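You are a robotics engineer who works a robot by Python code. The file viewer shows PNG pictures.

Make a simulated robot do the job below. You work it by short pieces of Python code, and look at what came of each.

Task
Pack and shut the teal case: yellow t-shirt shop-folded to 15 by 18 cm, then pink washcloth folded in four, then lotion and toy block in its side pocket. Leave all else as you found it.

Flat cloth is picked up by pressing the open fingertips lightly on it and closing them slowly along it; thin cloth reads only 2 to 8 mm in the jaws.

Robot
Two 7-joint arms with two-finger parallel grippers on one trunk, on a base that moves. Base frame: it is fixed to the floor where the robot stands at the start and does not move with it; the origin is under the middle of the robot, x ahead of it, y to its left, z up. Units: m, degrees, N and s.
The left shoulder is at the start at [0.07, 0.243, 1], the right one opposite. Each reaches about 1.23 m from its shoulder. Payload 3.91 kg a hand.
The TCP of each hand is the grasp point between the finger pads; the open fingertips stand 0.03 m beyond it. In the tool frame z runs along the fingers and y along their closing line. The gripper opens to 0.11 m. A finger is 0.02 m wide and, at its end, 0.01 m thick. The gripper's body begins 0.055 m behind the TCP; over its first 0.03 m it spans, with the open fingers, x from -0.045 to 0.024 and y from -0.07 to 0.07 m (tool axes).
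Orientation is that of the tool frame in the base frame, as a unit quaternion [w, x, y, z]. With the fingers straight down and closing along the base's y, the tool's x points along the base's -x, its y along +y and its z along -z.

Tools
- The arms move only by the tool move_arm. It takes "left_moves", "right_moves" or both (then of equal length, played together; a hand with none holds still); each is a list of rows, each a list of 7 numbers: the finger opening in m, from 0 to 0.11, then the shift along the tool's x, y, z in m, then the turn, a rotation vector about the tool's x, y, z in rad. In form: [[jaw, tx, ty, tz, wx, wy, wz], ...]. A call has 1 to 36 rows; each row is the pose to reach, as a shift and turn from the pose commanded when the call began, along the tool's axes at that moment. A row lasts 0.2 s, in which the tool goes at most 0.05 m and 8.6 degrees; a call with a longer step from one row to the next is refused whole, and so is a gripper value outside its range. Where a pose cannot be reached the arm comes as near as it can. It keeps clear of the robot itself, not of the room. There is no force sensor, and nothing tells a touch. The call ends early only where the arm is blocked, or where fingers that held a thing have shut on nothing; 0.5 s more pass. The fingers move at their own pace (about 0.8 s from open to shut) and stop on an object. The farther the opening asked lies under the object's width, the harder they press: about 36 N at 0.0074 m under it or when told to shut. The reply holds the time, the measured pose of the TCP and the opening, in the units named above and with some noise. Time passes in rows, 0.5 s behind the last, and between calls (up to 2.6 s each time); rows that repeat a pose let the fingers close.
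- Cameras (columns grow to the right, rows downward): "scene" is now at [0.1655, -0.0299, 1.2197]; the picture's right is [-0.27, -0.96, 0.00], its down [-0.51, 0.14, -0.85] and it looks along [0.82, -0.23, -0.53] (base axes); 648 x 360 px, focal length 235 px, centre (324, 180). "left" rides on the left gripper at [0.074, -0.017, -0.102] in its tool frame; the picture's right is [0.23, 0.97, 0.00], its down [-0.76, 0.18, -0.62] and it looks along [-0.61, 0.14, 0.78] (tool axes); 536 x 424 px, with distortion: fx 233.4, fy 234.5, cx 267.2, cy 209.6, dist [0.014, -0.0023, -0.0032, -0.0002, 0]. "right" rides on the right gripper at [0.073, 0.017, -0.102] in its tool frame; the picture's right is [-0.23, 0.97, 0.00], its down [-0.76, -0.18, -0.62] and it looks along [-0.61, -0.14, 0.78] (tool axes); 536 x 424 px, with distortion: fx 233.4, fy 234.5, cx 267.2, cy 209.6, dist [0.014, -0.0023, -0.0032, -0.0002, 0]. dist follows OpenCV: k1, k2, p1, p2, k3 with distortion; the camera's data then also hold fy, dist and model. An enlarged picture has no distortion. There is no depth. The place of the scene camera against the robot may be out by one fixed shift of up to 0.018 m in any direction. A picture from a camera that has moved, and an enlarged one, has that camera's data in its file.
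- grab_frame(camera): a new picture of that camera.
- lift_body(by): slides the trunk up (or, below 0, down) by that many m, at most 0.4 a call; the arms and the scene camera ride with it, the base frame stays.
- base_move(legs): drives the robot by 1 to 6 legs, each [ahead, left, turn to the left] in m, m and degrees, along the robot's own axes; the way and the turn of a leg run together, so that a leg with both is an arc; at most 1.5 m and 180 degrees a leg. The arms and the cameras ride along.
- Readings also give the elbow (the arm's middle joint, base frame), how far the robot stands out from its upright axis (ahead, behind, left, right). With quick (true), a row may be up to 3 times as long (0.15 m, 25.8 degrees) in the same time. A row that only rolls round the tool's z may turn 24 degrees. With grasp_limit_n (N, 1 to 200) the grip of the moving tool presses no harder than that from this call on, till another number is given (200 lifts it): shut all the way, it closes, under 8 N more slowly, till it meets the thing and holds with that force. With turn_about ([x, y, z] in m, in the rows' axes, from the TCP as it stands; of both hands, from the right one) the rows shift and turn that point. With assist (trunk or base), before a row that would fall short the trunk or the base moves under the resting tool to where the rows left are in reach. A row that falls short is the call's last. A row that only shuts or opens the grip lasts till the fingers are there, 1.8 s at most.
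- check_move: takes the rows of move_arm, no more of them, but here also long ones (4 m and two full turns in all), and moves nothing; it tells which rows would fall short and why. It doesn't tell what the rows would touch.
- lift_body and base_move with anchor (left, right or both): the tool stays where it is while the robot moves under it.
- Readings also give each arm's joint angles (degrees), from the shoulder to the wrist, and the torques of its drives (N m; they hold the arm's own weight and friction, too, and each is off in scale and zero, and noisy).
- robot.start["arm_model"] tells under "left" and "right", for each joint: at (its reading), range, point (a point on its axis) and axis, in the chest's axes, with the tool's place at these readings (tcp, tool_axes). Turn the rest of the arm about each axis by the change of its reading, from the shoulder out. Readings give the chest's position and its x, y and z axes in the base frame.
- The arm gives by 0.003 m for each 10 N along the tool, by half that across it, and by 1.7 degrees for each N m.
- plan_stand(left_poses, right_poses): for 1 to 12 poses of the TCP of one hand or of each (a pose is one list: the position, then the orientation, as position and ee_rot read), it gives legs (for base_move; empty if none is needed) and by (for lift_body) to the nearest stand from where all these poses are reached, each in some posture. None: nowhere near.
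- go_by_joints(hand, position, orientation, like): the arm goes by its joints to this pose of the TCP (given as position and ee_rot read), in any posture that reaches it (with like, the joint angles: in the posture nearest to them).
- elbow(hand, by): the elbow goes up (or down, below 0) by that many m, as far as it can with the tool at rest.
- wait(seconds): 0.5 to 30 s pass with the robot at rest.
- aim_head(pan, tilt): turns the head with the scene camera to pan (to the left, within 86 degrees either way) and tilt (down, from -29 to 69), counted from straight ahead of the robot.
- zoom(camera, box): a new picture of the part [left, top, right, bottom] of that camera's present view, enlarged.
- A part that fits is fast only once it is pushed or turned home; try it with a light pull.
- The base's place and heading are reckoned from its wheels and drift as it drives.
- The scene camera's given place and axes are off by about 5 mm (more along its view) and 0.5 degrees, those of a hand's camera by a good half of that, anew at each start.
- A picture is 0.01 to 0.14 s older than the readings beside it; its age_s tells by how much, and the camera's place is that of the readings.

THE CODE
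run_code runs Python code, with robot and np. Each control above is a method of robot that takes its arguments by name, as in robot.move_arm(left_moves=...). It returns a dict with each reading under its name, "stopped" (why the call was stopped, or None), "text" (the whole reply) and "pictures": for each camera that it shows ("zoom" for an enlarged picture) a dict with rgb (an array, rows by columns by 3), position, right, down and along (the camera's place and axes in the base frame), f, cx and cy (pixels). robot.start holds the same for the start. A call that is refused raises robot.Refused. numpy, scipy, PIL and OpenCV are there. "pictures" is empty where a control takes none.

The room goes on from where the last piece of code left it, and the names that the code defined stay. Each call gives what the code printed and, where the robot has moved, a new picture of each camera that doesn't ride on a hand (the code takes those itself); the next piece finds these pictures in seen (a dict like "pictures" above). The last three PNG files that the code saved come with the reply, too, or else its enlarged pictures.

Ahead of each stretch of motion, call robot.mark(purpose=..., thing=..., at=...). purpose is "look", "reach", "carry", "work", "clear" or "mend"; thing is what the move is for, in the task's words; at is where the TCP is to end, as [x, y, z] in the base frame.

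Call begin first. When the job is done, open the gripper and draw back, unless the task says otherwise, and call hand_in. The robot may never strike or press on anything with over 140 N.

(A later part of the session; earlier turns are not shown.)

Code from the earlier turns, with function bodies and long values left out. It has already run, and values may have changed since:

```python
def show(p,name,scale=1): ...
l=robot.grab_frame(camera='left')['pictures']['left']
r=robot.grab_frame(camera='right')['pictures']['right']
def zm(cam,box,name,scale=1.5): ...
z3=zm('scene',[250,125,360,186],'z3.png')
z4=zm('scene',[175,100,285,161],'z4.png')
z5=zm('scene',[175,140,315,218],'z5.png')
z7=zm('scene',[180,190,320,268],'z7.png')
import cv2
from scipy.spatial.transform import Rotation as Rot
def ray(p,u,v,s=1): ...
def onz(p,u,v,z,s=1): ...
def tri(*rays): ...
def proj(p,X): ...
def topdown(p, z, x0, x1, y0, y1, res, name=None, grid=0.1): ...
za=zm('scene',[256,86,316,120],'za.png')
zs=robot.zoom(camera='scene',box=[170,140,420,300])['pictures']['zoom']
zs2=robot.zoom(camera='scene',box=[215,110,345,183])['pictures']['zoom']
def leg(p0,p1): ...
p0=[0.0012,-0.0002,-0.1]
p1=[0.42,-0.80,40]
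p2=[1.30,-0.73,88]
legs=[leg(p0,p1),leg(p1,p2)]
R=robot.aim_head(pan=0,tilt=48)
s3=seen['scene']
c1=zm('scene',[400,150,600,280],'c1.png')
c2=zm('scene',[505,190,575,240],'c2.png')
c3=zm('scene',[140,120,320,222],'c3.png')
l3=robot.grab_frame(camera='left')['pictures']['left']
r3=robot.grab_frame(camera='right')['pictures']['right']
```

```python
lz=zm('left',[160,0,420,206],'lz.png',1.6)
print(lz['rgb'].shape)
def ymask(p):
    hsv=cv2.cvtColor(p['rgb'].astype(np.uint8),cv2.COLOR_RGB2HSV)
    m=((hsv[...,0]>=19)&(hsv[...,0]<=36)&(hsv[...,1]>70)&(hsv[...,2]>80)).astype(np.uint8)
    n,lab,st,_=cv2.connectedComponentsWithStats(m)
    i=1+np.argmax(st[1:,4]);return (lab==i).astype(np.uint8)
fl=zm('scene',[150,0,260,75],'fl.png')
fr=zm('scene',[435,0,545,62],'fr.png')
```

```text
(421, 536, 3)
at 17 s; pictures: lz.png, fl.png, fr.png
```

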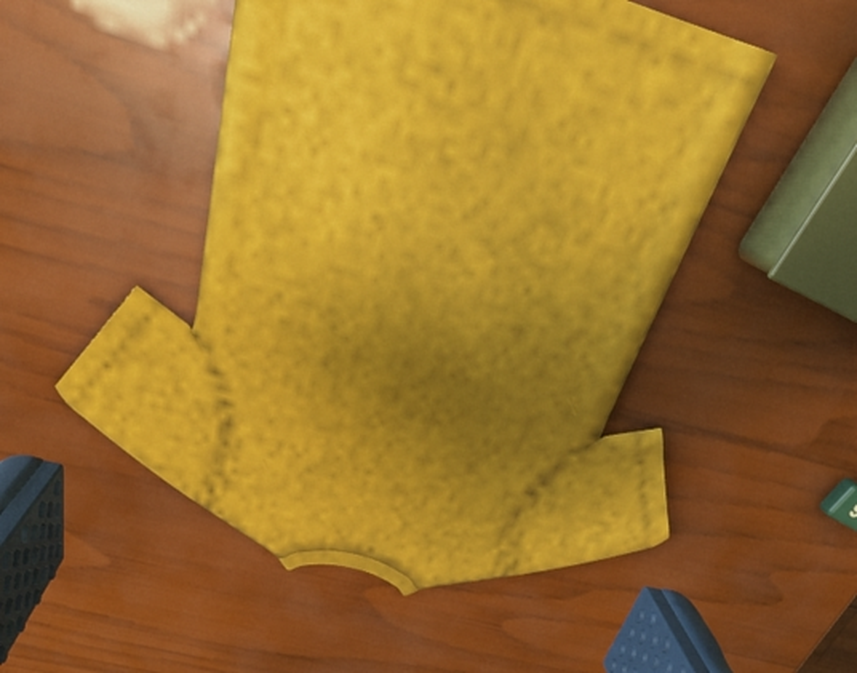

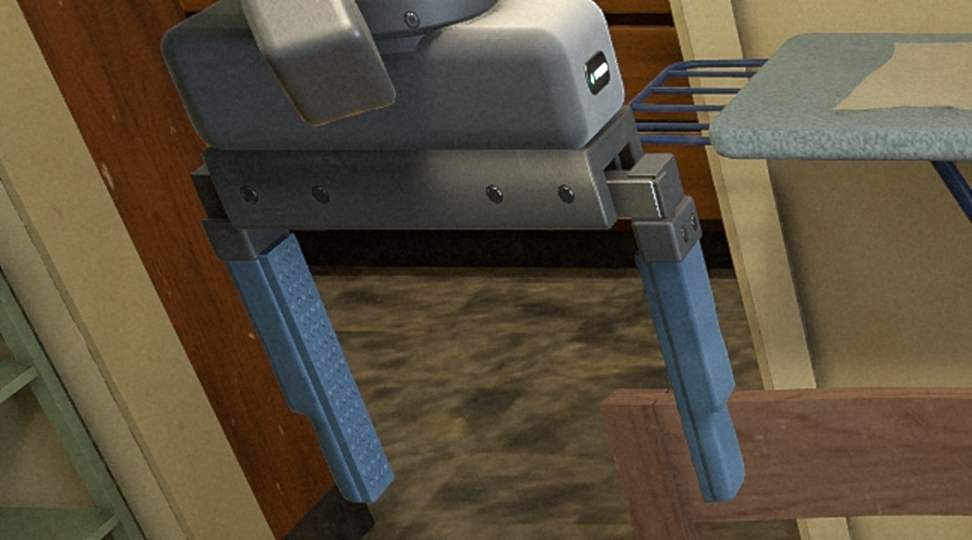

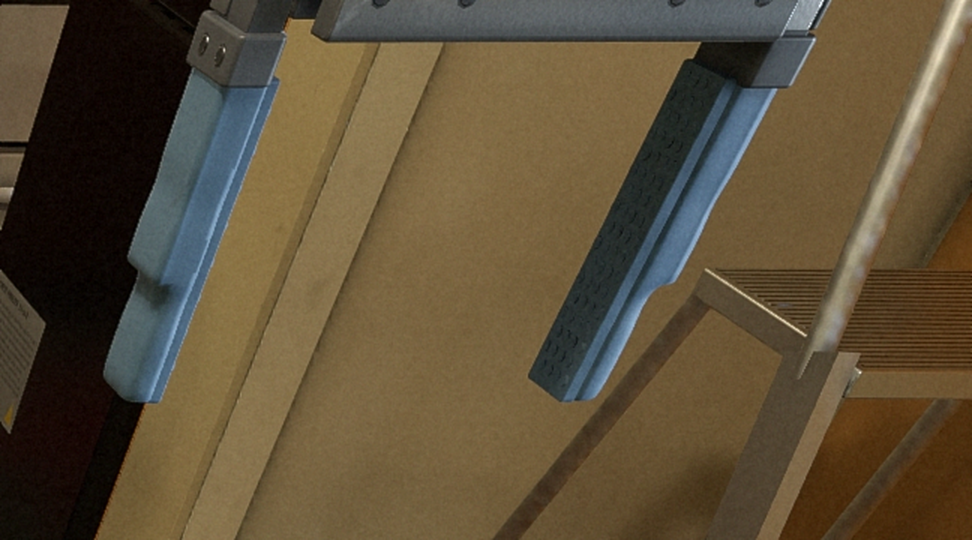

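```python
lt=zm('left',[140,110,400,230],'lt.png',1.8)
rt=zm('right',[140,110,400,230],'rt.png',1.8)
def pose(R,h):
    q=R[h+'_ee_rot'];return np.array(R[h+'_position']),Rot.from_quat([q[1],q[2],q[3],q[0]])
R3=R
for h,pic,s in (('left',fl,1.5),('right',fr,1.5),('left',lt,1.8),('right',rt,1.8)):
    p,q=pose(R3,h)
    pts=np.array([[.01,.055,.03],[-.01,.055,.03],[.01,-.055,.03],[-.01,-.055,.03]])
    print(h,(proj(pic,p+q.apply(pts))+.5)*s-.5)
```

```text
left [[385.0214 522.0625]
 [407.1376 495.997 ]
 [714.2717 522.7279]
 [728.8401 496.6419]]
right [[194.25   431.0083]
 [167.9331 404.1944]
 [593.1863 431.152 ]
 [557.6952 404.3239]]
left [[790.8705 399.8823]
 [743.4376 489.7197]
 [145.7886 262.3175]
 [145.9309 372.7908]]
right [[800.3459 271.3473]
 [800.125  381.045 ]
 [155.0837 408.7322]
 [202.4746 497.9205]]
at 17 s; pictures: lt.png, rt.png
```

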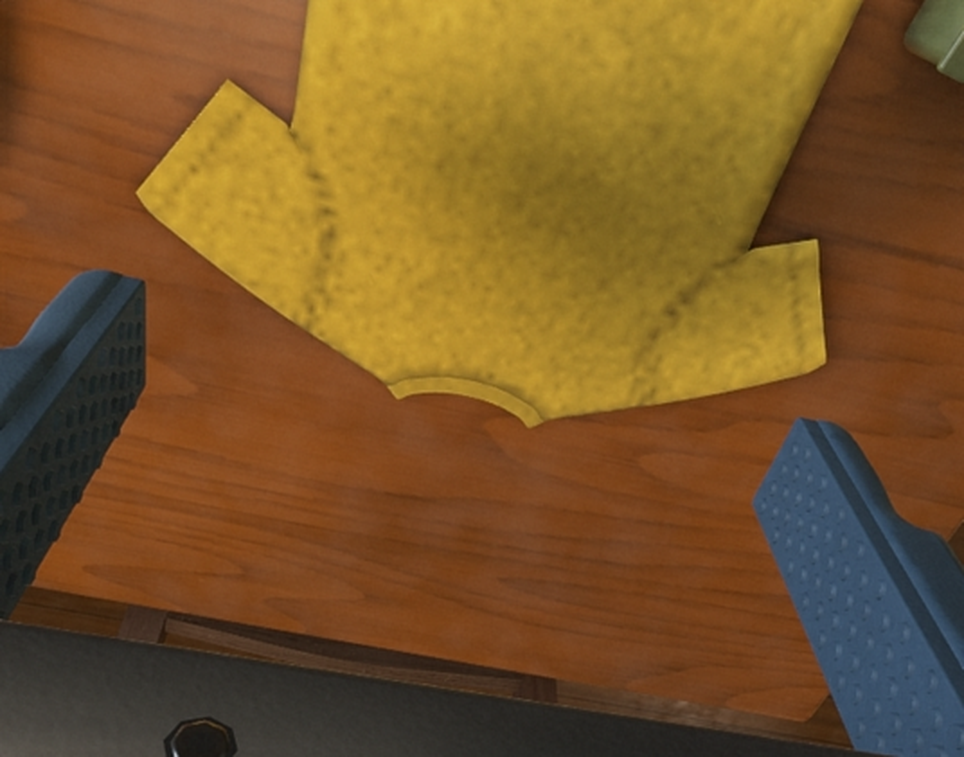

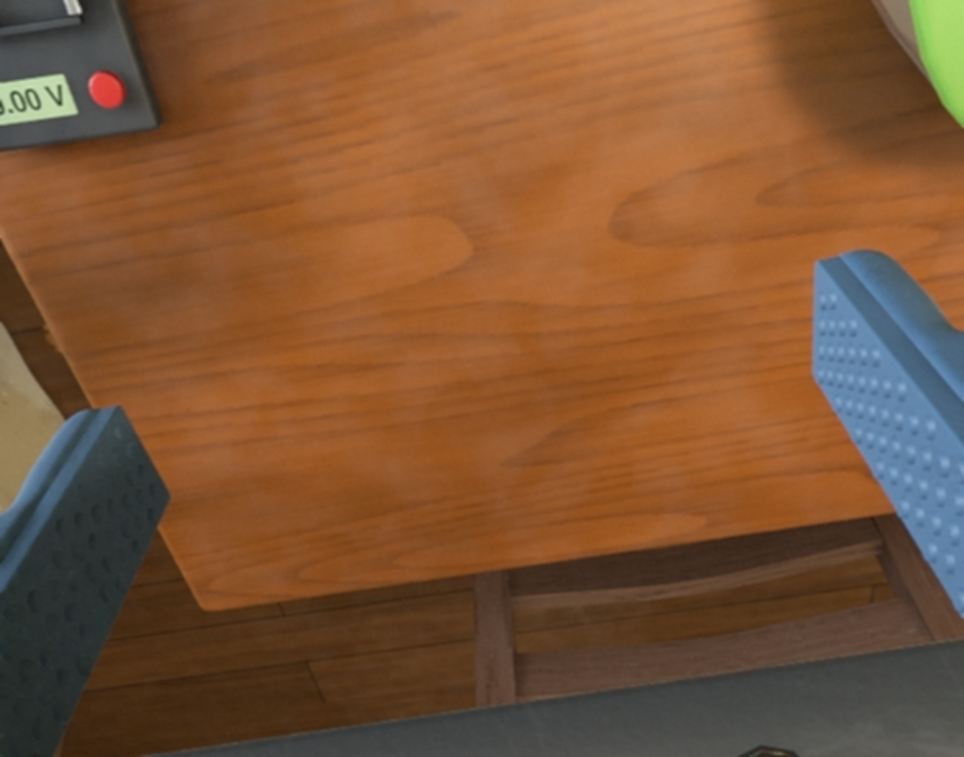

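```python
from scipy.optimize import least_squares
# picture registry: name -> (pic, cam, stand, scale)
PIC=dict(c3=(c3,'scene',1,1.5),c1=(c1,'scene',1,1.5),c2=(c2,'scene',1,1.5),fl=(fl,'scene',1,1.5),fr=(fr,'scene',1,1.5),lz=(lz,'left',1,1.6),lt=(lt,'left',1,1.8),rt=(rt,'right',1,1.8),
 l3=(l3,'left',1,1.5),r3=(r3,'right',1,1.5),z5=(z5,'scene',0,1.5),z4=(z4,'scene',0,1.5),z3=(z3,'scene',0,1.5),za=(za,'scene',0,1.5),zs=(zs,'scene',0,1.5),zs2=(zs2,'scene',0,1.5),l=(l,'left',0,1.5),r=(r,'right',0,1.5),z7=(z7,'scene',0,1.5))
OBS=dict(
hemL=dict(c3=(243,425),lz=(776,56)),
hemR=dict(c3=(675,436),z5=(750,101),zs=(458,174)),
slvLlo=dict(c3=(300,213),lz=(661,429),z5=(386,419),zs=(306,351),l=(181,221)),
slvLhi=dict(c3=(279,148),lz=(669,539),z5=(203,508),zs=(231,400),l=(268,196)),
slvRlo=dict(c3=(776,221),lz=(136,286),z5=(444,98),zs=(324,172)),
slvRhi=dict(c3=(847,156),lz=(55,386),z5=(335,82),zs=(275,163)),
armL=dict(c3=(357,203),lz=(601,436),z5=(361,386),zs=(299,333)),
armR=dict(c3=(729,207),lz=(193,329),z5=(411,132),zs=(312,189)),
colL=dict(c3=(534,73),lz=(407,596),z5=(67,323),zs=(167,298),l=(339,353)),
colR=dict(c3=(648,75),lz=(288,570),z5=(112,233),zs=(181,247)),
button=dict(c1=(397,46),rt=(106,90),zs2=(271,184)),
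knob=dict(r3=(737,103),zs2=(148,239),z4=(448,29)),
lidFp=dict(c1=(215,68),zs2=(385,166),za=(109,238)),
lidFm=dict(c1=(352,416),zs2=(699,143),za=(823,202)),
lidBp=dict(c1=(489,72),zs2=(385,93),za=(110,121)),
lidBm=dict(c1=(718,424),zs2=(665,76),za=(751,90)),
tabFp=dict(c1=(226,182),za=(398,234)),tabFm=dict(c1=(249,255),za=(556,228)),
blockA=dict(l3=(175,236),r3=(680,183),z4=(246,326),zs=(211,111)),
battp=dict(c3=(237,505),z3=(480,493),r=(634,204)),
)
pl,ql=pose(R3,'left');pr,qr=pose(R3,'right')
KN=[]
def kn(pic,p,q,t,uv):KN.append((pic,p+q.apply(t),uv))
A,B,C,D=[.01,.055,.03],[-.01,.055,.03],[.01,-.055,.03],[-.01,-.055,.03]
kn('fl',pl,ql,A,(374,502));kn('fl',pl,ql,B,(394,478));kn('fl',pl,ql,C,(705,501))
kn('fr',pr,qr,A,(160,402));kn('fr',pr,qr,C,(563,402));kn('fr',pr,qr,D,(529,377))
kn('lt',pl,ql,A,(801,418));kn('lt',pl,ql,B,(753,502));kn('lt',pl,ql,C,(145,280));kn('lt',pl,ql,D,(146,386))
kn('rt',pr,qr,A,(816,261));kn('rt',pr,qr,B,(813,376));kn('rt',pr,qr,C,(120,405));kn('rt',pr,qr,D,(171,496))
def corr(p,cam,c,heading=87.7,odo=None):
    M=np.stack([p['right'],p['down'],p['along']],1)
    o=dict(scene=0,left=6,right=12)[cam]
    pos=p['position']+M@c[o:o+3]
    if cam=='scene': pos=pos+Rot.from_euler('z',heading,degrees=True).apply(c[18:21])
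    M=M@Rot.from_rotvec(c[o+3:o+6]).as_matrix()
    if odo is not None:
        Q=Rot.from_euler('z',odo[2]).as_matrix();pos=Q@(pos-[1.2,0,0])+[1.2+odo[0],odo[1],0];M=Q@M
    q=dict(p);q.update(position=pos,right=M[:,0],down=M[:,1],along=M[:,2]);return q
def bundle(verbose=True):
    names=list(OBS)
    X0=[tri(*[ray(PIC[k][0],*uv,PIC[k][3]) for k,uv in OBS[n].items()])[0] for n in names]
    sig=np.r_[.003,.003,.006,[.008]*3,.002,.002,.003,[.005]*3,.002,.002,.003,[.005]*3,[.009]*3,.03,.03,.02]
    def res(x,rep=False):
        c=x[:21];odo=x[21:24];X=x[24:].reshape(-1,3)
        P={k:corr(v[0],v[1],c,87.7 if v[2] else 0,None if v[2] else odo) for k,v in PIC.items()}
        out=[x[:24]/sig]
        def e(k,Xp,uv,sg):
            s=PIC[k][3];d=((proj(P[k],Xp)[0]+.5)*s-.5-uv)
            dist=np.linalg.norm(Xp-P[k]['position'])
            return d/np.hypot(2.0,sg/dist*P[k]['f']*s),d
        for n,Xp in zip(names,X):
            rr=[]
            for k,uv in OBS[n].items():
                a,d=e(k,Xp,uv,0.0012);out.append(a);rr.append((k,*np.round(d).astype(int).tolist()))
            if rep:print(n,Xp,rr)
        for k,Xp,uv in KN:
            a,d=e(k,Xp,uv,0.0005);out.append(a)
            if rep:print(k,np.round(d),end=' ')
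        return np.concatenate(out)
    sol=least_squares(res,np.r_[np.zeros(24),np.ravel(X0)],loss='soft_l1',x_scale=0.01)
    if verbose:res(sol.x,True);print('\n',sol.x[:24].reshape(-1,3))
    return sol.x[:21],sol.x[21:24],dict(zip(names,sol.x[24:].reshape(-1,3)))
CAL,ODO,PT=bundle()
```

```text
hemL [ 0.8762 -0.0929  0.7646] [('c3', 0, 0), ('lz', 0, 0)]
hemR [ 1.1435 -0.1139  0.7622] [('c3', -1, 4), ('z5', -2, 0), ('zs', 0, -1)]
slvLlo [0.851  0.097  0.7639] [('c3', 0, 0), ('lz', 1, 1), ('z5', 0, -1), ('zs', 1, 0), ('l', 1, -1)]
slvLhi [0.8101 0.1725 0.761 ] [('c3', 0, 1), ('lz', 0, 0), ('z5', -1, 0), ('zs', 0, -2), ('l', 0, -3)]
slvRlo [1.1927 0.0728 0.7665] [('c3', -2, -1), ('lz', -2, -1), ('z5', 0, 1), ('zs', -1, 1)]
slvRhi [1.242  0.1415 0.7648] [('c3', 0, 0), ('lz', 0, 0), ('z5', 1, 0), ('zs', -1, 0)]
armL [0.8865 0.1097 0.7603] [('c3', 1, 0), ('lz', 1, 0), ('z5', 2, 0), ('zs', -3, -1)]
armR [1.1582 0.0919 0.7628] [('c3', 0, 0), ('lz', 0, 0), ('z5', 2, -1), ('zs', -2, 2)]
colL [0.9861 0.2559 0.7618] [('c3', 0, 0), ('lz', 0, 1), ('z5', 2, -1), ('zs', 0, 0), ('l', 3, -2)]
colR [1.0786 0.2503 0.7614] [('c3', 0, 0), ('lz', 0, 2), ('z5', 1, 0), ('zs', 1, 1)]
button [1.9087 0.0272 0.7832] [('c1', -1, 0), ('rt', 0, 0), ('zs2', 0, 0)]
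knob [1.4163 0.1031 0.9357] [('r3', 1, 2), ('zs2', 0, -2), ('z4', 2, 2)]
lidFp [ 1.6759 -0.0775  0.8742] [('c1', 0, -2), ('zs2', 1, 1), ('za', 0, 0)]
lidFm [ 1.6545 -0.3499  0.8748] [('c1', 0, 2), ('zs2', -3, 0), ('za', 0, -1)]
lidBp [ 1.8732 -0.0927  0.8755] [('c1', 0, 0), ('zs2', -1, 0), ('za', 1, 0)]
lidBm [ 1.8516 -0.3638  0.8766] [('c1', 0, 1), ('zs2', -1, -3), ('za', 0, 0)]
tabFp [ 1.645  -0.1832  0.8753] [('c1', 0, -2), ('za', 2, 1)]
tabFm [ 1.638  -0.242   0.8754] [('c1', 0, -1), ('za', 1, 0)]
blockA [1.3606 0.2322 0.802 ] [('l3', -1, -1), ('r3', 0, 0), ('z4', 0, 0), ('zs', -1, 0)]
battp [ 0.8958 -0.1563  0.7679] [('c3', 0, 3), ('z3', -2, -3), ('r', 0, -3)]
fl [-1.  0.] fl [ 1. -2.] fl [-3.  1.] fr [8. 1.] fr [-0.  0.] fr [-1. -1.] lt [-1. -4.] lt [-1.  2.] lt [ 1. -2.] lt [1. 2.] rt [-2. -3.] rt [-1.  1.] rt [ 0. -1.] rt [2. 4.] 
 [[-0.003   0.0013  0.0324]
 [-0.0039  0.0038  0.004 ]
 [-0.0004 -0.003   0.002 ]
 [-0.0012 -0.0032  0.0014]
 [ 0.0014 -0.0007  0.0103]
 [ 0.0009  0.0035 -0.0028]
 [-0.0279 -0.0048  0.0239]
 [ 0.018   0.0098 -0.0104]]
at 17 s; pictures: none, as the robot has not moved
```

```python
from scipy.interpolate import PchipInterpolator
from scipy.spatial.transform import Slerp
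HEAD=87.7
def C_(p,cam): return corr(p,cam,CAL,HEAD)
def down(a,tilt=0,toward=None):
    """fingers down, hand's forward (-tool x) heading a; then lean so that the fingers point toward world heading `toward` by tilt deg"""
    q=Rot.from_euler('z',a,degrees=True)*Rot.from_euler('y',180,degrees=True)
    if tilt:
        t=np.radians(a if toward is None else toward)
        q=Rot.from_rotvec(np.radians(tilt)*np.array([np.sin(t),-np.cos(t),0]))*q
    return q
CMD={}
def sync(R,hs=('left','right')):
    for h in hs:
        p,q=pose(R,h);CMD[h]=(p,q,CMD[h][2] if h in CMD else 0.11)
sync(R3)
LAST=R3
def K(p,q=None,j=None): return (np.array(p,float),q,j)
def fill(h,keys):
    out=[CMD[h]]
    for p,q,j in keys: out.append((np.array(p,float),out[-1][1] if q is None else q,out[-1][2] if j is None else j))
    return out
def plan(keys,v=0.04,w=7.0,ease=True,n=None):
    """keys: {hand:[K,...]} equal lengths; smooth path through them"""
    F={h:fill(h,k) for h,k in keys.items()};m=len(next(iter(F.values())))
    vs=np.broadcast_to(v,(m-1,))
    T=[0]
    for i in range(1,m):
        T.append(T[-1]+max(0.3,*[max(np.linalg.norm(f[i][0]-f[i-1][0])/vs[i-1],np.degrees((f[i][1]*f[i-1][1].inv()).magnitude())/w) for f in F.values()]))
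    T=np.array(T);N=n or max(1,int(np.ceil(T[-1]+(1.5 if ease else 0))))
    while True:
        u=np.arange(1,N+1)/N
        if ease and N>=4:
            sp=np.ones(N);sp[0]=.5;sp[-1]=.35;sp[-2]=.75;u=np.cumsum(sp)/sp.sum()
        t=np.minimum(u*T[-1],T[-1]);out={};ok=True
        for h,f in F.items():
            P=PchipInterpolator(T,np.array([k[0] for k in f]))(t)
            Q=Slerp(T,Rot.concatenate([k[1] for k in f]))(t);J=np.interp(t,T,[k[2] for k in f])
            out[h]=[(P[i],Q[i],float(J[i])) for i in range(N)]
            pp=[CMD[h]]+out[h]
            for a,b in zip(pp,pp[1:]):
                if np.linalg.norm(a[0]-b[0])>0.049 or np.degrees((a[1]*b[1].inv()).magnitude())>8.4: ok=False
        if ok:return out
        N+=1
def rows(h,path):
    p0,q0,_=CMD[h]
    return [[float(np.clip(j,0,0.11)),*map(float,q0.inv().apply(p-p0)),*map(float,(q0.inv()*q).as_rotvec())] for p,q,j in path]
def status(R,hs=('left','right')):
    for h in hs:
        p,q=pose(R,h)
        print(h,p,'err',np.round((p-CMD[h][0])*1000,1),'ang',round(np.degrees((q*CMD[h][1].inv()).magnitude()),2),'jaw',R[h+'_opening'],'J',R[h+'_joint angles'],'T',R[h+'_joint torques'],'elb',R[h+'_elbow'])
def run(paths,quiet=False,**kw):
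    global LAST
    N=len(next(iter(paths.values())));i=0
    nch=int(np.ceil(N/36));sz=int(np.ceil(N/nch))
    while i<N:
        ch={h:p[i:i+sz] for h,p in paths.items()}
        R=robot.move_arm(**{h+'_moves':rows(h,p) for h,p in ch.items()},**kw);LAST=R
        for h,p in ch.items():CMD[h]=p[-1]
        if R['stopped']:
            print('STOPPED',R['stopped']);print(R['text']);status(R,paths);sync(R,paths);raise RuntimeError('stopped')
        i+=sz
    if not quiet:status(R,paths)
    return R
def go(v=0.04,w=7.0,ease=True,n=None,quiet=False,kw={},**keys): return run(plan(keys,v,w,ease,n),quiet,**kw)
def chk(paths):
    N=len(next(iter(paths.values())));idx=np.unique(np.linspace(0,N-1,min(N,36)).round().astype(int))
    r=robot.check_move(**{h+'_moves':rows(h,[p[i] for i in idx]) for h,p in paths.items()});print(N,'rows:',r['text'][:900]);return r
def cam(c,name=None,box=None,s=1.5):
    p=robot.grab_frame(camera=c)['pictures'][c] if box is None else robot.zoom(camera=c,box=box)['pictures']['zoom']
    if name:show(p,name,s)
    return C_(p,c)
C2=C_(c2,'scene')
for z in (0.83,0.85,0.87):print(onz(C2,518,228,z,1.5))
for a in (175.7,-4.3):
    chk(plan(dict(right=[K([1.9,-0.24,0.98],down(a),0.08),K([1.9,-0.24,0.83])])))
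```

```text
[ 1.949  -0.2249  0.83  ]
[ 1.9262 -0.2372  0.85  ]
[ 1.9035 -0.2496  0.87  ]
18 rows: right hand would fall short: row 6, 7, 8, 9, 10, 11, 12, 13, 14, 15, 16, 17, 18 (row 6: joint 7 at its end (1 is at the shoulder); short by 0.034 m and 6.0 degrees; another posture of the arm reaches the last pose; with assist the robot looks for a place from which the rows are in reach)
19 rows: every row is in reach
at 17 s; pictures: scene
```

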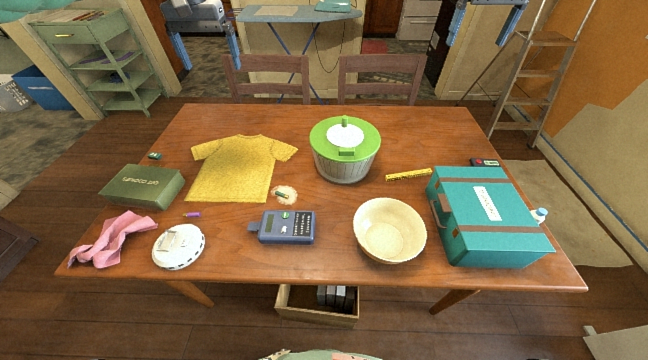

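```python
robot.mark(purpose='reach',thing='lotion',at=[1.925,-0.238,0.83])
R=go(right=[K([1.925,-0.238,0.95],down(-4.3),0.085)])
r4=cam('right','r.png')
r4z=cam('right','rz.png',[170,40,390,214],1.6)
```

```text
right [ 1.9255 -0.2394  0.9518] err [ 0.5 -1.4  1.8] ang 0.21 jaw 0.0861 J [104.7, 98.5, -109.5, 124.0, -94.9, 86.7, -62.1] T [8.18, -12.95, 17.04, 6.58, -0.15, 0.35, 0.25] elb [2.09, -0.718, 1.175]
at 21 s; pictures: scene, r.png, rz.png
```

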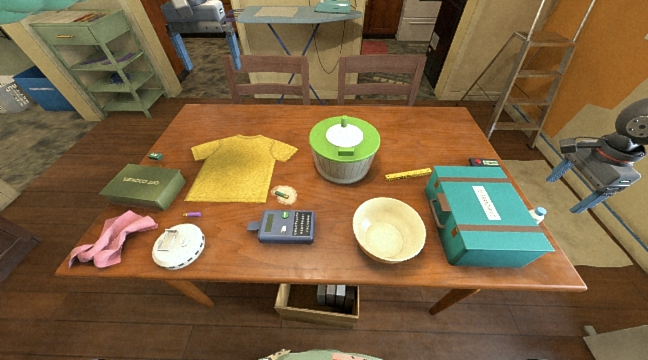

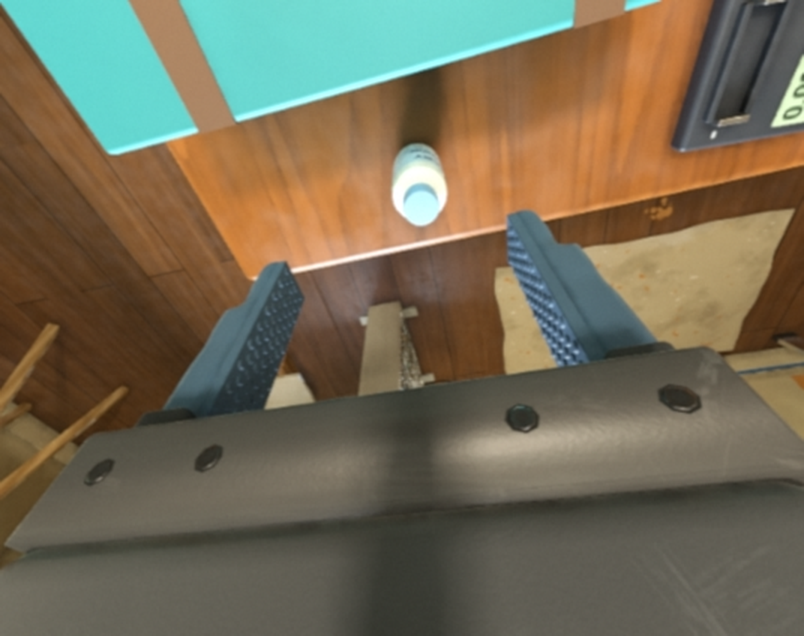

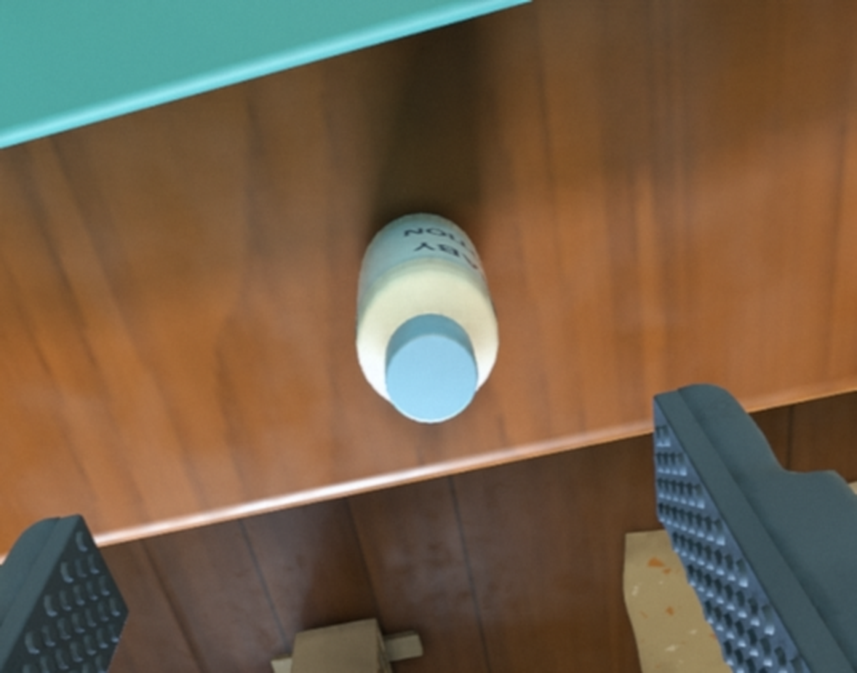

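```python
X,e=tri(ray(C2,518,228,1.5),ray(r4z,432,378,1.6));print(X,e)
print('cap dia',np.linalg.norm(onz(r4z,386,378,X[2],1.6)-onz(r4z,478,378,X[2],1.6)))
for z in (0.815,0.825,0.835):print(z,onz(r4z,357,342,z,1.6),onz(r4z,498,342,z,1.6))
print('base front',onz(r4z,420,213,0.758,1.6))
print('lid corner',onz(r4,110,153,0.875,1.5),PT['lidBm'],onz(r4,660,2,0.875,1.5))
print('table corner',onz(r4,252,279,0.758,1.5))
```

```text
[ 1.9418 -0.2296  0.837 ] [0.0008, 0.0008]
cap dia 0.021616256781152626
0.815 [ 1.9364 -0.2471  0.815 ] [ 1.9469 -0.213   0.815 ]
0.825 [ 1.9331 -0.2459  0.825 ] [ 1.9431 -0.2132  0.825 ]
0.835 [ 1.9298 -0.2446  0.835 ] [ 1.9393 -0.2134  0.835 ]
base front [ 1.9251 -0.2253  0.758 ]
lid corner [ 1.8624 -0.3556  0.875 ] [ 1.8516 -0.3638  0.8766] [ 1.88   -0.1263  0.875 ]
table corner [ 1.9939 -0.4093  0.758 ]
at 21 s; pictures: none, as the robot has not moved
```

```python
LOT=np.array([1.941,-0.2295])
go(right=[K([*LOT,0.89],None,0.07),K([*LOT,0.828],None,0.06)],v=0.03,quiet=True)
r5=cam('right','r.png')
R=run(dict(right=[(CMD['right'][0],CMD['right'][1],0.0)]),grasp_limit_n=15)
```

```text
right [ 1.9412 -0.2305  0.83  ] err [ 0.2 -1.   2. ] ang 0.45 jaw 0.0346 J [94.7, 94.7, -114.9, 118.4, -100.3, 72.3, -62.7] T [9.73, -5.53, 17.05, 7.69, -0.31, 0.29, 0.22] elb [2.093, -0.687, 1.182]
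at 24 s; pictures: scene, r.png
```

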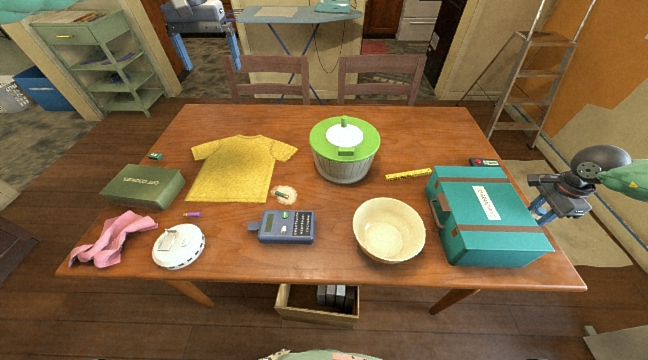

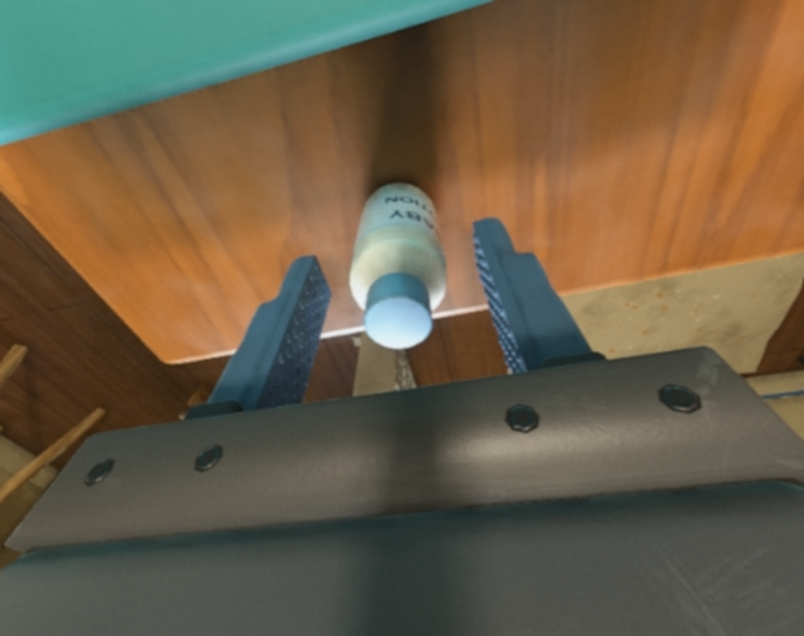

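```python
r6=cam('right')
LOT2=np.array([1.735,0.105])
robot.mark(purpose='carry',thing='lotion',at=[*LOT2,0.828])
P=plan(dict(right=[K([1.938,-0.22,0.95]),K([1.90,-0.16,0.995],down(5)),K([1.76,0.07,0.975],down(25)),K([*LOT2,0.89],down(30)),K([*LOT2,0.8275])]),v=[.04,.04,.045,.04,.02])
R=run(P)
r7=cam('right','r.png')
```

```text
right [1.7337 0.1039 0.8299] err [-1.3 -1.1  2.4] ang 0.29 jaw 0.0346 J [90.9, 52.4, -109.6, 89.7, -89.7, 70.6, -85.2] T [39.59, -2.85, 17.94, 4.24, -0.32, 0.3, 0.31] elb [1.973, -0.315, 1.19]
at 29 s; pictures: scene, r.png
```

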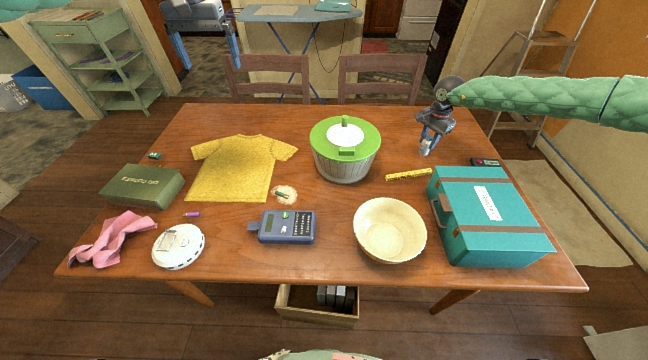

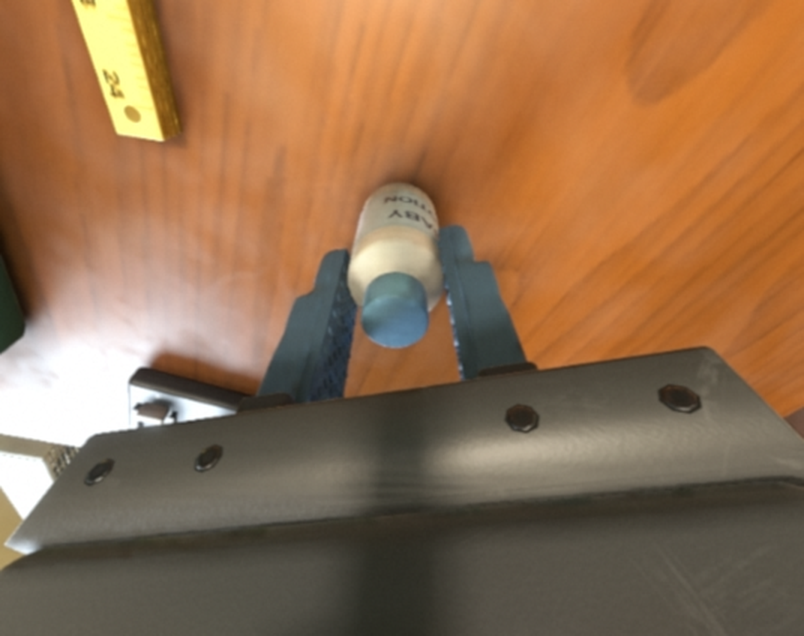

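```python
robot.mark(purpose='clear',thing='lotion',at=[*LOT2,0.93])
run(dict(right=[(CMD['right'][0],CMD['right'][1],0.06)]),quiet=True)
robot.mark(purpose='reach',thing='lid of the teal case',at=[1.64,-0.21,0.89])
qT=down(-4.3,30)
P=plan(dict(right=[K([1.733,0.10,0.92],None,0.07),K([1.69,0.0,0.985],down(15,12),0.085),K([1.60,-0.208,0.96],qT,0.09)]),v=[.035,.045,.04])
R=run(P)
r8=cam('right','r.png')
r8z=cam('right','rz.png',[120,0,420,237],1.7)
```

```text
right [ 1.5994 -0.2091  0.962 ] err [-0.6 -1.1  2. ] ang 0.3 jaw 0.0883 J [104.8, 52.1, -115.9, 136.9, -96.8, 103.8, -4.6] T [29.22, -7.42, 14.05, 6.27, -0.35, 0.83, 0.25] elb [1.972, -0.322, 1.274]
at 33 s; pictures: scene, r.png, rz.png
```

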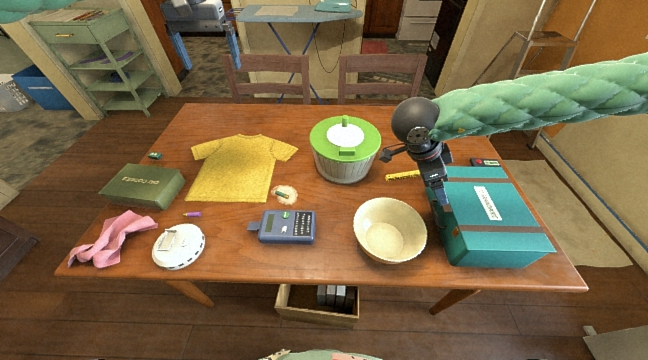

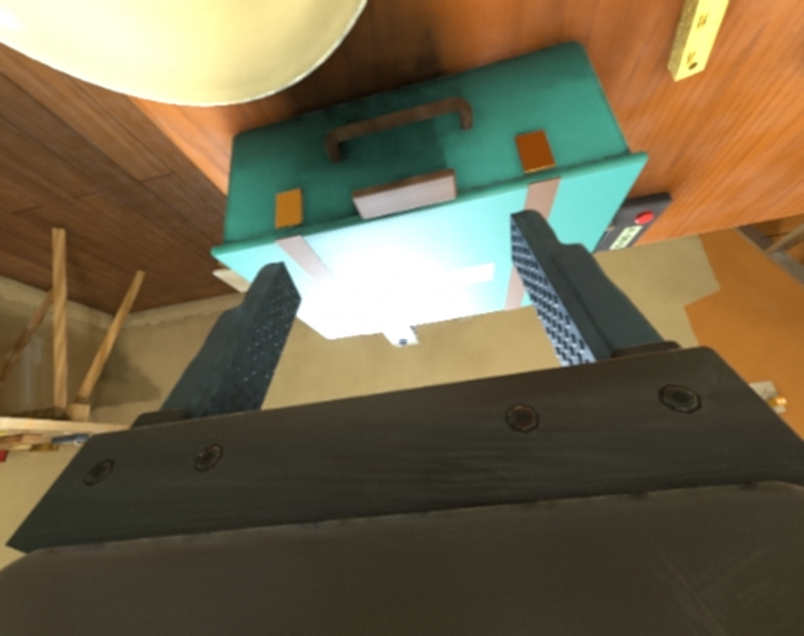

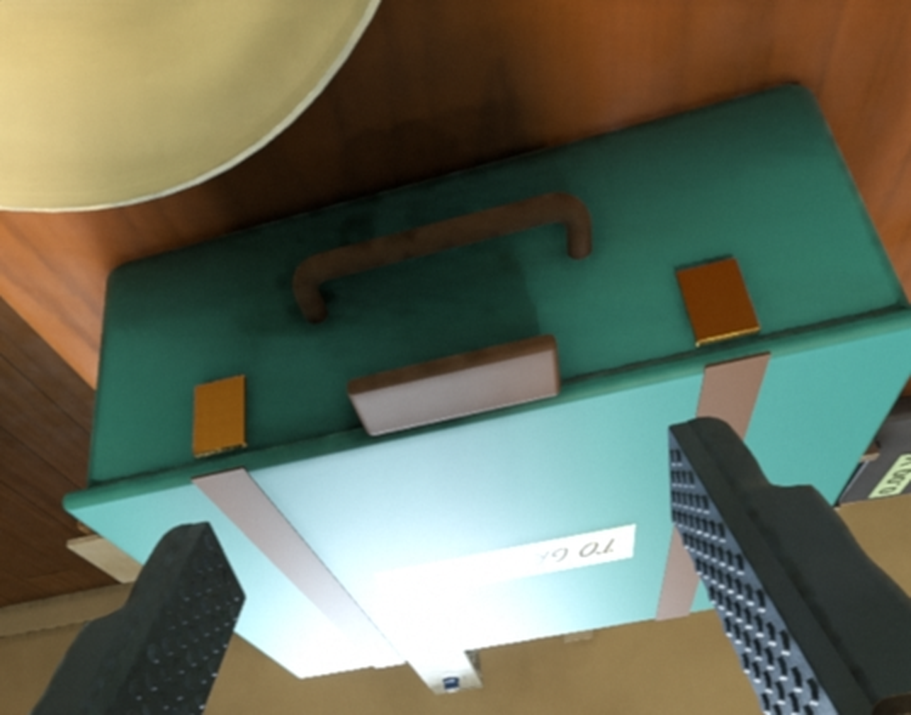

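```python
def uncorr(p,cam_):
    M=np.stack([p['right'],p['down'],p['along']],1);o=dict(scene=0,left=6,right=12)[cam_]
    M=M@Rot.from_rotvec(CAL[o+3:o+6]).as_matrix().T
    pos=p['position']-M@CAL[o:o+3]
    if cam_=='scene':pos=pos-Rot.from_euler('z',HEAD,degrees=True).apply(CAL[18:21])
    q=dict(p);q.update(position=pos,right=M[:,0],down=M[:,1],along=M[:,2]);return q
for n,p,s in (('r4',r4,1.5),('r4z',r4z,1.6),('r5',r5,1.5),('r7',r7,1.5),('r8',r8,1.5),('r8z',r8z,1.7)):PIC[n]=(uncorr(p,'right'),'right',1,s)
def cam(c,name=None,box=None,s=1.5):
    p=robot.grab_frame(camera=c)['pictures'][c] if box is None else robot.zoom(camera=c,box=box)['pictures']['zoom']
    if name:show(p,name,s)
    q=C_(p,c);q['raw']=p;q['cam']=c;q['s']=s;return q
OBS['lidBm'].update(r4=(110,153),r8z=(299,677))
OBS['lidFm'].update(r8z=(63,501));OBS['lidFp'].update(r8=(648,157))
OBS['tabFp'].update(r8z=(556,349));OBS['tabFm'].update(r8z=(349,395))
OBS['button'].update(r8=(644,217))
OBS['cap']=dict(c2=(518,228),r4z=(432,378),r5=(398,322))
OBS['strapBm1']=dict(c2=(540,468),r4=(199,132))
OBS['strapBm2']=dict(c2=(497,397),r4=(235,122))
OBS['strapBp1']=dict(c1=(536,138),r4=(574,27),r8z=(657,619))
OBS['strapFm1']=dict(c1=(320,337),r8z=(193,479),za=(702,206))
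OBS['strapFm2']=dict(c1=(311,311),r8z=(243,468),za=(657,207))
OBS['strapFp1']=dict(c1=(239,132),r8z=(706,366),za=(284,227))
OBS['strapFp2']=dict(c1=(232,113),r8z=(770,353),za=(237,229))
OBS['rulerhole']=dict(c1=(194,82),r7=(132,114),r8=(692,65))
OBS['tabBp']=dict(c1=(259,182),r8z=(558,396));OBS['tabBm']=dict(c1=(285,255),r8z=(370,434))
CAL,ODO,PT=bundle()
```

```text
hemL [ 0.8763 -0.0952  0.7647] [('c3', 1, 0), ('lz', 1, 0)]
hemR [ 1.1438 -0.1152  0.7621] [('c3', -1, 3), ('z5', -2, 0), ('zs', 0, -1)]
slvLlo [0.8518 0.0939 0.7645] [('c3', 1, 0), ('lz', 1, 0), ('z5', -1, 0), ('zs', 1, -1), ('l', 0, -1)]
slvLhi [0.8109 0.1689 0.7616] [('c3', 0, 0), ('lz', 0, -1), ('z5', -2, 0), ('zs', 0, -3), ('l', -1, -3)]
slvRlo [1.1929 0.0714 0.7657] [('c3', -2, -1), ('lz', -2, 0), ('z5', 1, 1), ('zs', 0, 1)]
slvRhi [1.2422 0.1404 0.7637] [('c3', 0, -1), ('lz', 0, 1), ('z5', 1, 1), ('zs', 0, 0)]
armL [0.887  0.1066 0.7608] [('c3', 1, 0), ('lz', 1, 0), ('z5', 1, 1), ('zs', -4, -1)]
armR [1.1583 0.0903 0.7622] [('c3', 0, 0), ('lz', 0, 0), ('z5', 2, 0), ('zs', -2, 2)]
colL [0.9861 0.2533 0.7615] [('c3', 0, 0), ('lz', 0, 1), ('z5', 2, 0), ('zs', 0, -1), ('l', 2, -2)]
colR [1.0785 0.2482 0.7608] [('c3', 0, 0), ('lz', 0, 2), ('z5', 1, 0), ('zs', 1, 1)]
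button [1.9118 0.0287 0.7788] [('c1', -1, 2), ('rt', 0, 2), ('zs2', 2, -1), ('r8', 0, 0)]
knob [1.4145 0.103  0.9345] [('r3', 1, 2), ('zs2', 0, -1), ('z4', 2, 2)]
lidFp [ 1.68   -0.0757  0.8703] [('c1', 2, -1), ('zs2', 2, 0), ('za', 1, 1), ('r8', 1, 0)]
lidFm [ 1.6605 -0.3478  0.8698] [('c1', 0, 1), ('zs2', -3, 1), ('za', -1, 1), ('r8z', -2, 3)]
lidBp [ 1.8793 -0.0891  0.8705] [('c1', 0, 0), ('zs2', -1, -1), ('za', 1, 0)]
lidBm [ 1.8621 -0.361   0.8698] [('c1', 0, 1), ('zs2', -2, -3), ('za', -1, 3), ('r4', -1, 0), ('r8z', 0, 0)]
tabFp [ 1.6491 -0.1815  0.8721] [('c1', 1, -2), ('za', 2, 0), ('r8z', 0, -2)]
tabFm [ 1.6438 -0.2397  0.8718] [('c1', 3, -2), ('za', -1, 0), ('r8z', -3, -4)]
blockA [1.3596 0.2318 0.8009] [('l3', 0, 0), ('r3', 0, 0), ('z4', 0, 0), ('zs', -1, 0)]
battp [ 0.8968 -0.1594  0.7693] [('c3', 0, 3), ('z3', -2, -4), ('r', 0, -4)]
cap [ 1.9415 -0.2303  0.8383] [('c2', 0, 0), ('r4z', -1, 0), ('r5', 1, 0)]
strapBm1 [ 1.8662 -0.314   0.8723] [('c2', 0, 0), ('r4', 0, 0)]
strapBm2 [ 1.8674 -0.2963  0.8729] [('c2', 0, 0), ('r4', 0, 0)]
strapBp1 [ 1.8776 -0.1538  0.871 ] [('c1', 0, 1), ('r4', 1, 0), ('r8z', 0, 0)]
strapFm1 [ 1.662  -0.2998  0.8721] [('c1', 0, 1), ('r8z', -1, -1), ('za', -1, -1)]
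strapFm2 [ 1.6633 -0.2826  0.8724] [('c1', 0, 1), ('r8z', 0, 0), ('za', -1, -1)]
strapFp1 [ 1.6725 -0.1408  0.8722] [('c1', 1, 1), ('r8z', 1, -1), ('za', 1, -1)]
strapFp2 [ 1.6741 -0.1233  0.8723] [('c1', 1, 1), ('r8z', 1, -1), ('za', 1, -1)]
rulerhole [ 1.7192 -0.0039  0.7757] [('c1', -1, 1), ('r7', 0, 0), ('r8', 1, 0)]
tabBp [ 1.6702 -0.1834  0.8712] [('c1', 0, 0), ('r8z', 0, 0)]
tabBm [ 1.6652 -0.2408  0.8708] [('c1', 0, 0), ('r8z', 0, 0)]
fl [-1.  0.] fl [ 1. -2.] fl [-4.  1.] fr [6. 1.] fr [-2.  0.] fr [-2. -1.] lt [-1. -3.] lt [-2.  3.] lt [ 2. -2.] lt [1. 2.] rt [-4. -1.] rt [-3.  2.] rt [ 4. -1.] rt [5. 3.] 
 [[-0.0038  0.0021  0.0341]
 [-0.0086  0.0024  0.0031]
 [-0.0006 -0.0024  0.002 ]
 [ 0.0035 -0.0015  0.    ]
 [ 0.0012 -0.0007  0.0091]
 [ 0.0002  0.0047 -0.0049]
 [-0.0279 -0.0072  0.0286]
 [ 0.0207  0.0085 -0.005 ]]
at 33 s; pictures: none, as the robot has not moved
```

```python
sync(LAST,['right'])
CA=-3.9;U=np.array([np.cos(np.radians(CA)),np.sin(np.radians(CA)),0]);V=np.array([-U[1],U[0],0]);Z=np.array([0,0,1.])
G0=np.array([1.6535,-0.2111,0.8675]);HIN=G0+0.216*U;HIN[2]=0.864
gt=np.array([-0.004,0,0.020])
def lidpose(th,k=0.7,G=None,t0=30):
    G=G0 if G is None else G
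    g=HIN+Rot.from_rotvec(V*np.radians(th)).apply(G-HIN);q=down(CA,t0-k*th)
    return g-q.apply(gt),q
p,q=lidpose(0);print(p,lidpose(100)[0])
chk(plan(dict(right=[K(p,q)]+[K(*lidpose(t)) for t in range(10,121,10)])))
robot.mark(purpose='reach',thing='lid of the teal case',at=p.tolist())
go(right=[K(p,q,0.08)],v=0.025)
r9=cam('right','rz.png',[150,90,400,288],1.6)
```

```text
[ 1.6401 -0.2102  0.8828] [ 1.9196 -0.2292  1.094 ]
16 rows: every row is in reach
right [ 1.6407 -0.2101  0.8817] err [ 0.6  0.1 -1.1] ang 0.29 jaw 0.0805 J [99.4, 55.6, -121.4, 135.0, -107.8, 99.5, -7.1] T [28.34, -6.18, 13.79, 8.21, -0.36, 0.79, 0.27] elb [1.993, -0.343, 1.233]
at 35 s; pictures: scene, rz.png
```

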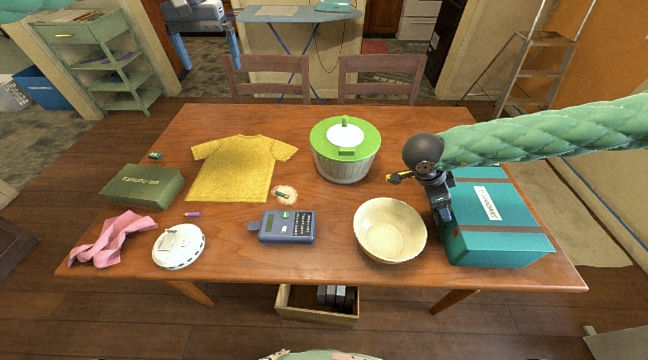

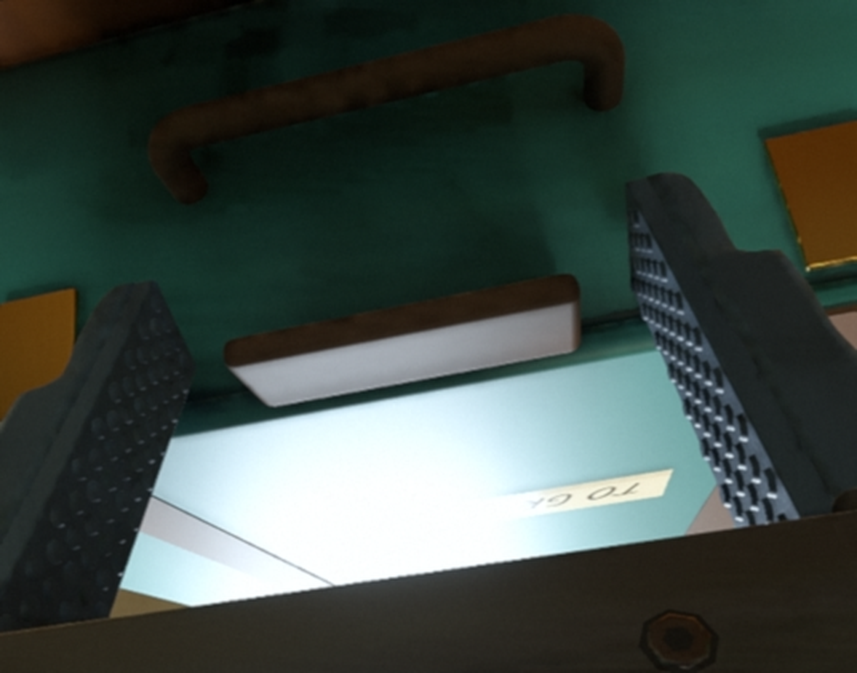

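```python
print(tri(ray(r9,578,301,1.6),ray(C_(PIC['r8z'][0],'right'),556,349,1.7)),tri(ray(r9,226,366,1.6),ray(C_(PIC['r8z'][0],'right'),349,395,1.7)))
R=run(dict(right=[(CMD['right'][0],CMD['right'][1],0.0)]),grasp_limit_n=10)
assert 0.05<R['right_opening']<0.063
robot.mark(purpose='work',thing='lid of the teal case',at=lidpose(95)[0].tolist())
R=go(right=[K(*lidpose(t)) for t in np.linspace(5,95,19)],v=0.022)
r10=cam('right','r.png')
c4=cam('scene','c4.png',[400,60,648,280])
```

```text
(array([ 1.6536, -0.1817,  0.8688]), [0.0002, 0.0002]) (array([ 1.6487, -0.2409,  0.8689]), [0.0003, 0.0003])
right [ 1.6407 -0.2097  0.8818] err [ 0.6  0.5 -1. ] ang 0.31 jaw 0.0597 J [99.4, 55.6, -121.4, 135.0, -107.9, 99.6, -7.1] T [27.71, -6.25, 13.51, 7.88, -0.33, 0.9, 0.33] elb [1.993, -0.343, 1.233]
right [ 1.9023 -0.2281  1.099 ] err [ 2.4 -0.2  1.7] ang 0.65 jaw 0.0599 J [114.0, 100.6, -103.8, 115.3, -55.0, 87.8, -70.3] T [3.54, -18.74, 14.33, 7.51, -0.21, 1.41, 0.21] elb [2.088, -0.732, 1.164]
at 41 s; pictures: scene, r.png, c4.png
```

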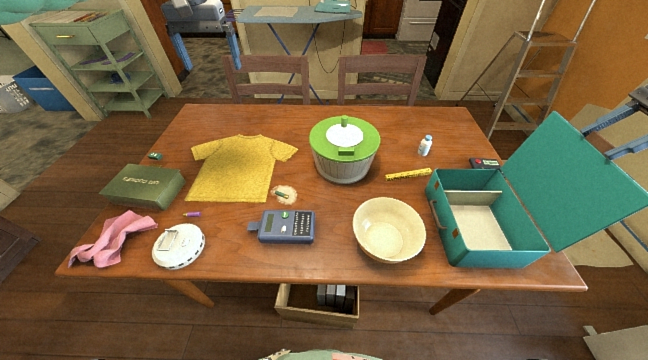

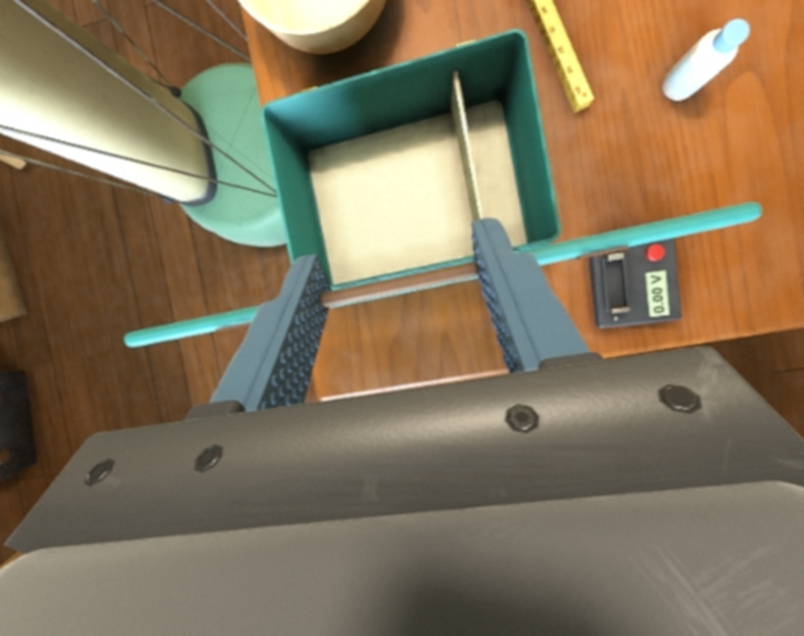

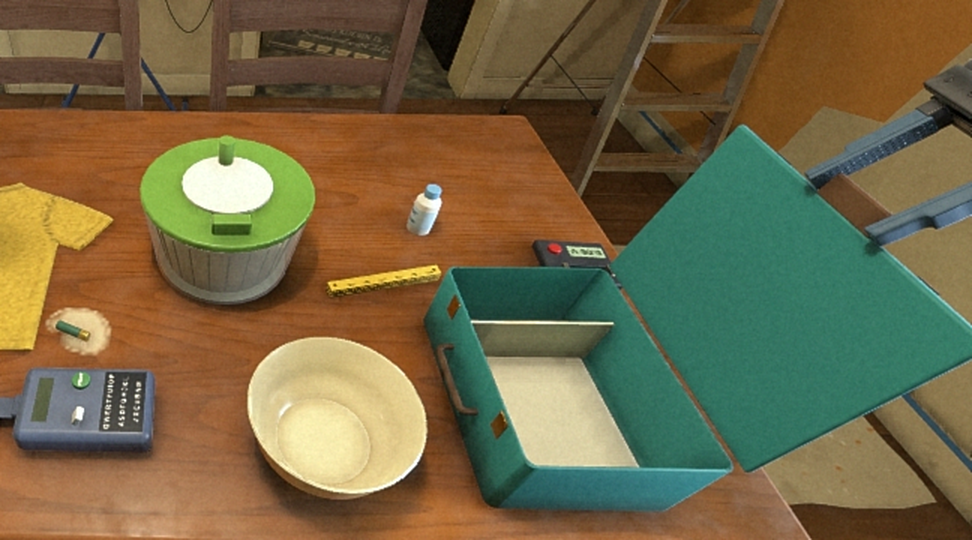

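```python
box=[415,155,575,275]
a0=cam('scene',None,box)
def shift(a,b,roi):
    x0,y0,x1,y1=roi
    A=cv2.cvtColor(a['rgb'].astype(np.uint8),cv2.COLOR_RGB2GRAY)[y0:y1,x0:x1].astype(np.float32);B=cv2.cvtColor(b['rgb'].astype(np.uint8),cv2.COLOR_RGB2GRAY)[y0:y1,x0:x1].astype(np.float32)
    return cv2.phaseCorrelate(A,B,cv2.createHanningWindow(A.shape[::-1],cv2.CV_32F))
R=go(right=[K(*lidpose(t)) for t in (99,103)],v=0.012)
a1=cam('scene','a1.png',box);show(a0,'a0.png',1.5);print(a0['rgb'].shape)
print(shift(a0,a1,(20,30,200,350)))
r11=cam('right','r.png')
```

```text
right [ 1.9335 -0.2298  1.0928] err [2.2 0.2 1.6] ang 0.57 jaw 0.0597 J [116.6, 101.9, -107.7, 110.8, -50.7, 89.1, -75.2] T [3.62, -19.38, 14.23, 8.03, -0.24, 1.26, -0.02] elb [2.086, -0.741, 1.155]
(360, 648, 3)
((-0.7393511054441717, 0.9477282216652725), 1.0682815016640557)
at 42 s; pictures: scene, a1.png, a0.png, r.png
```

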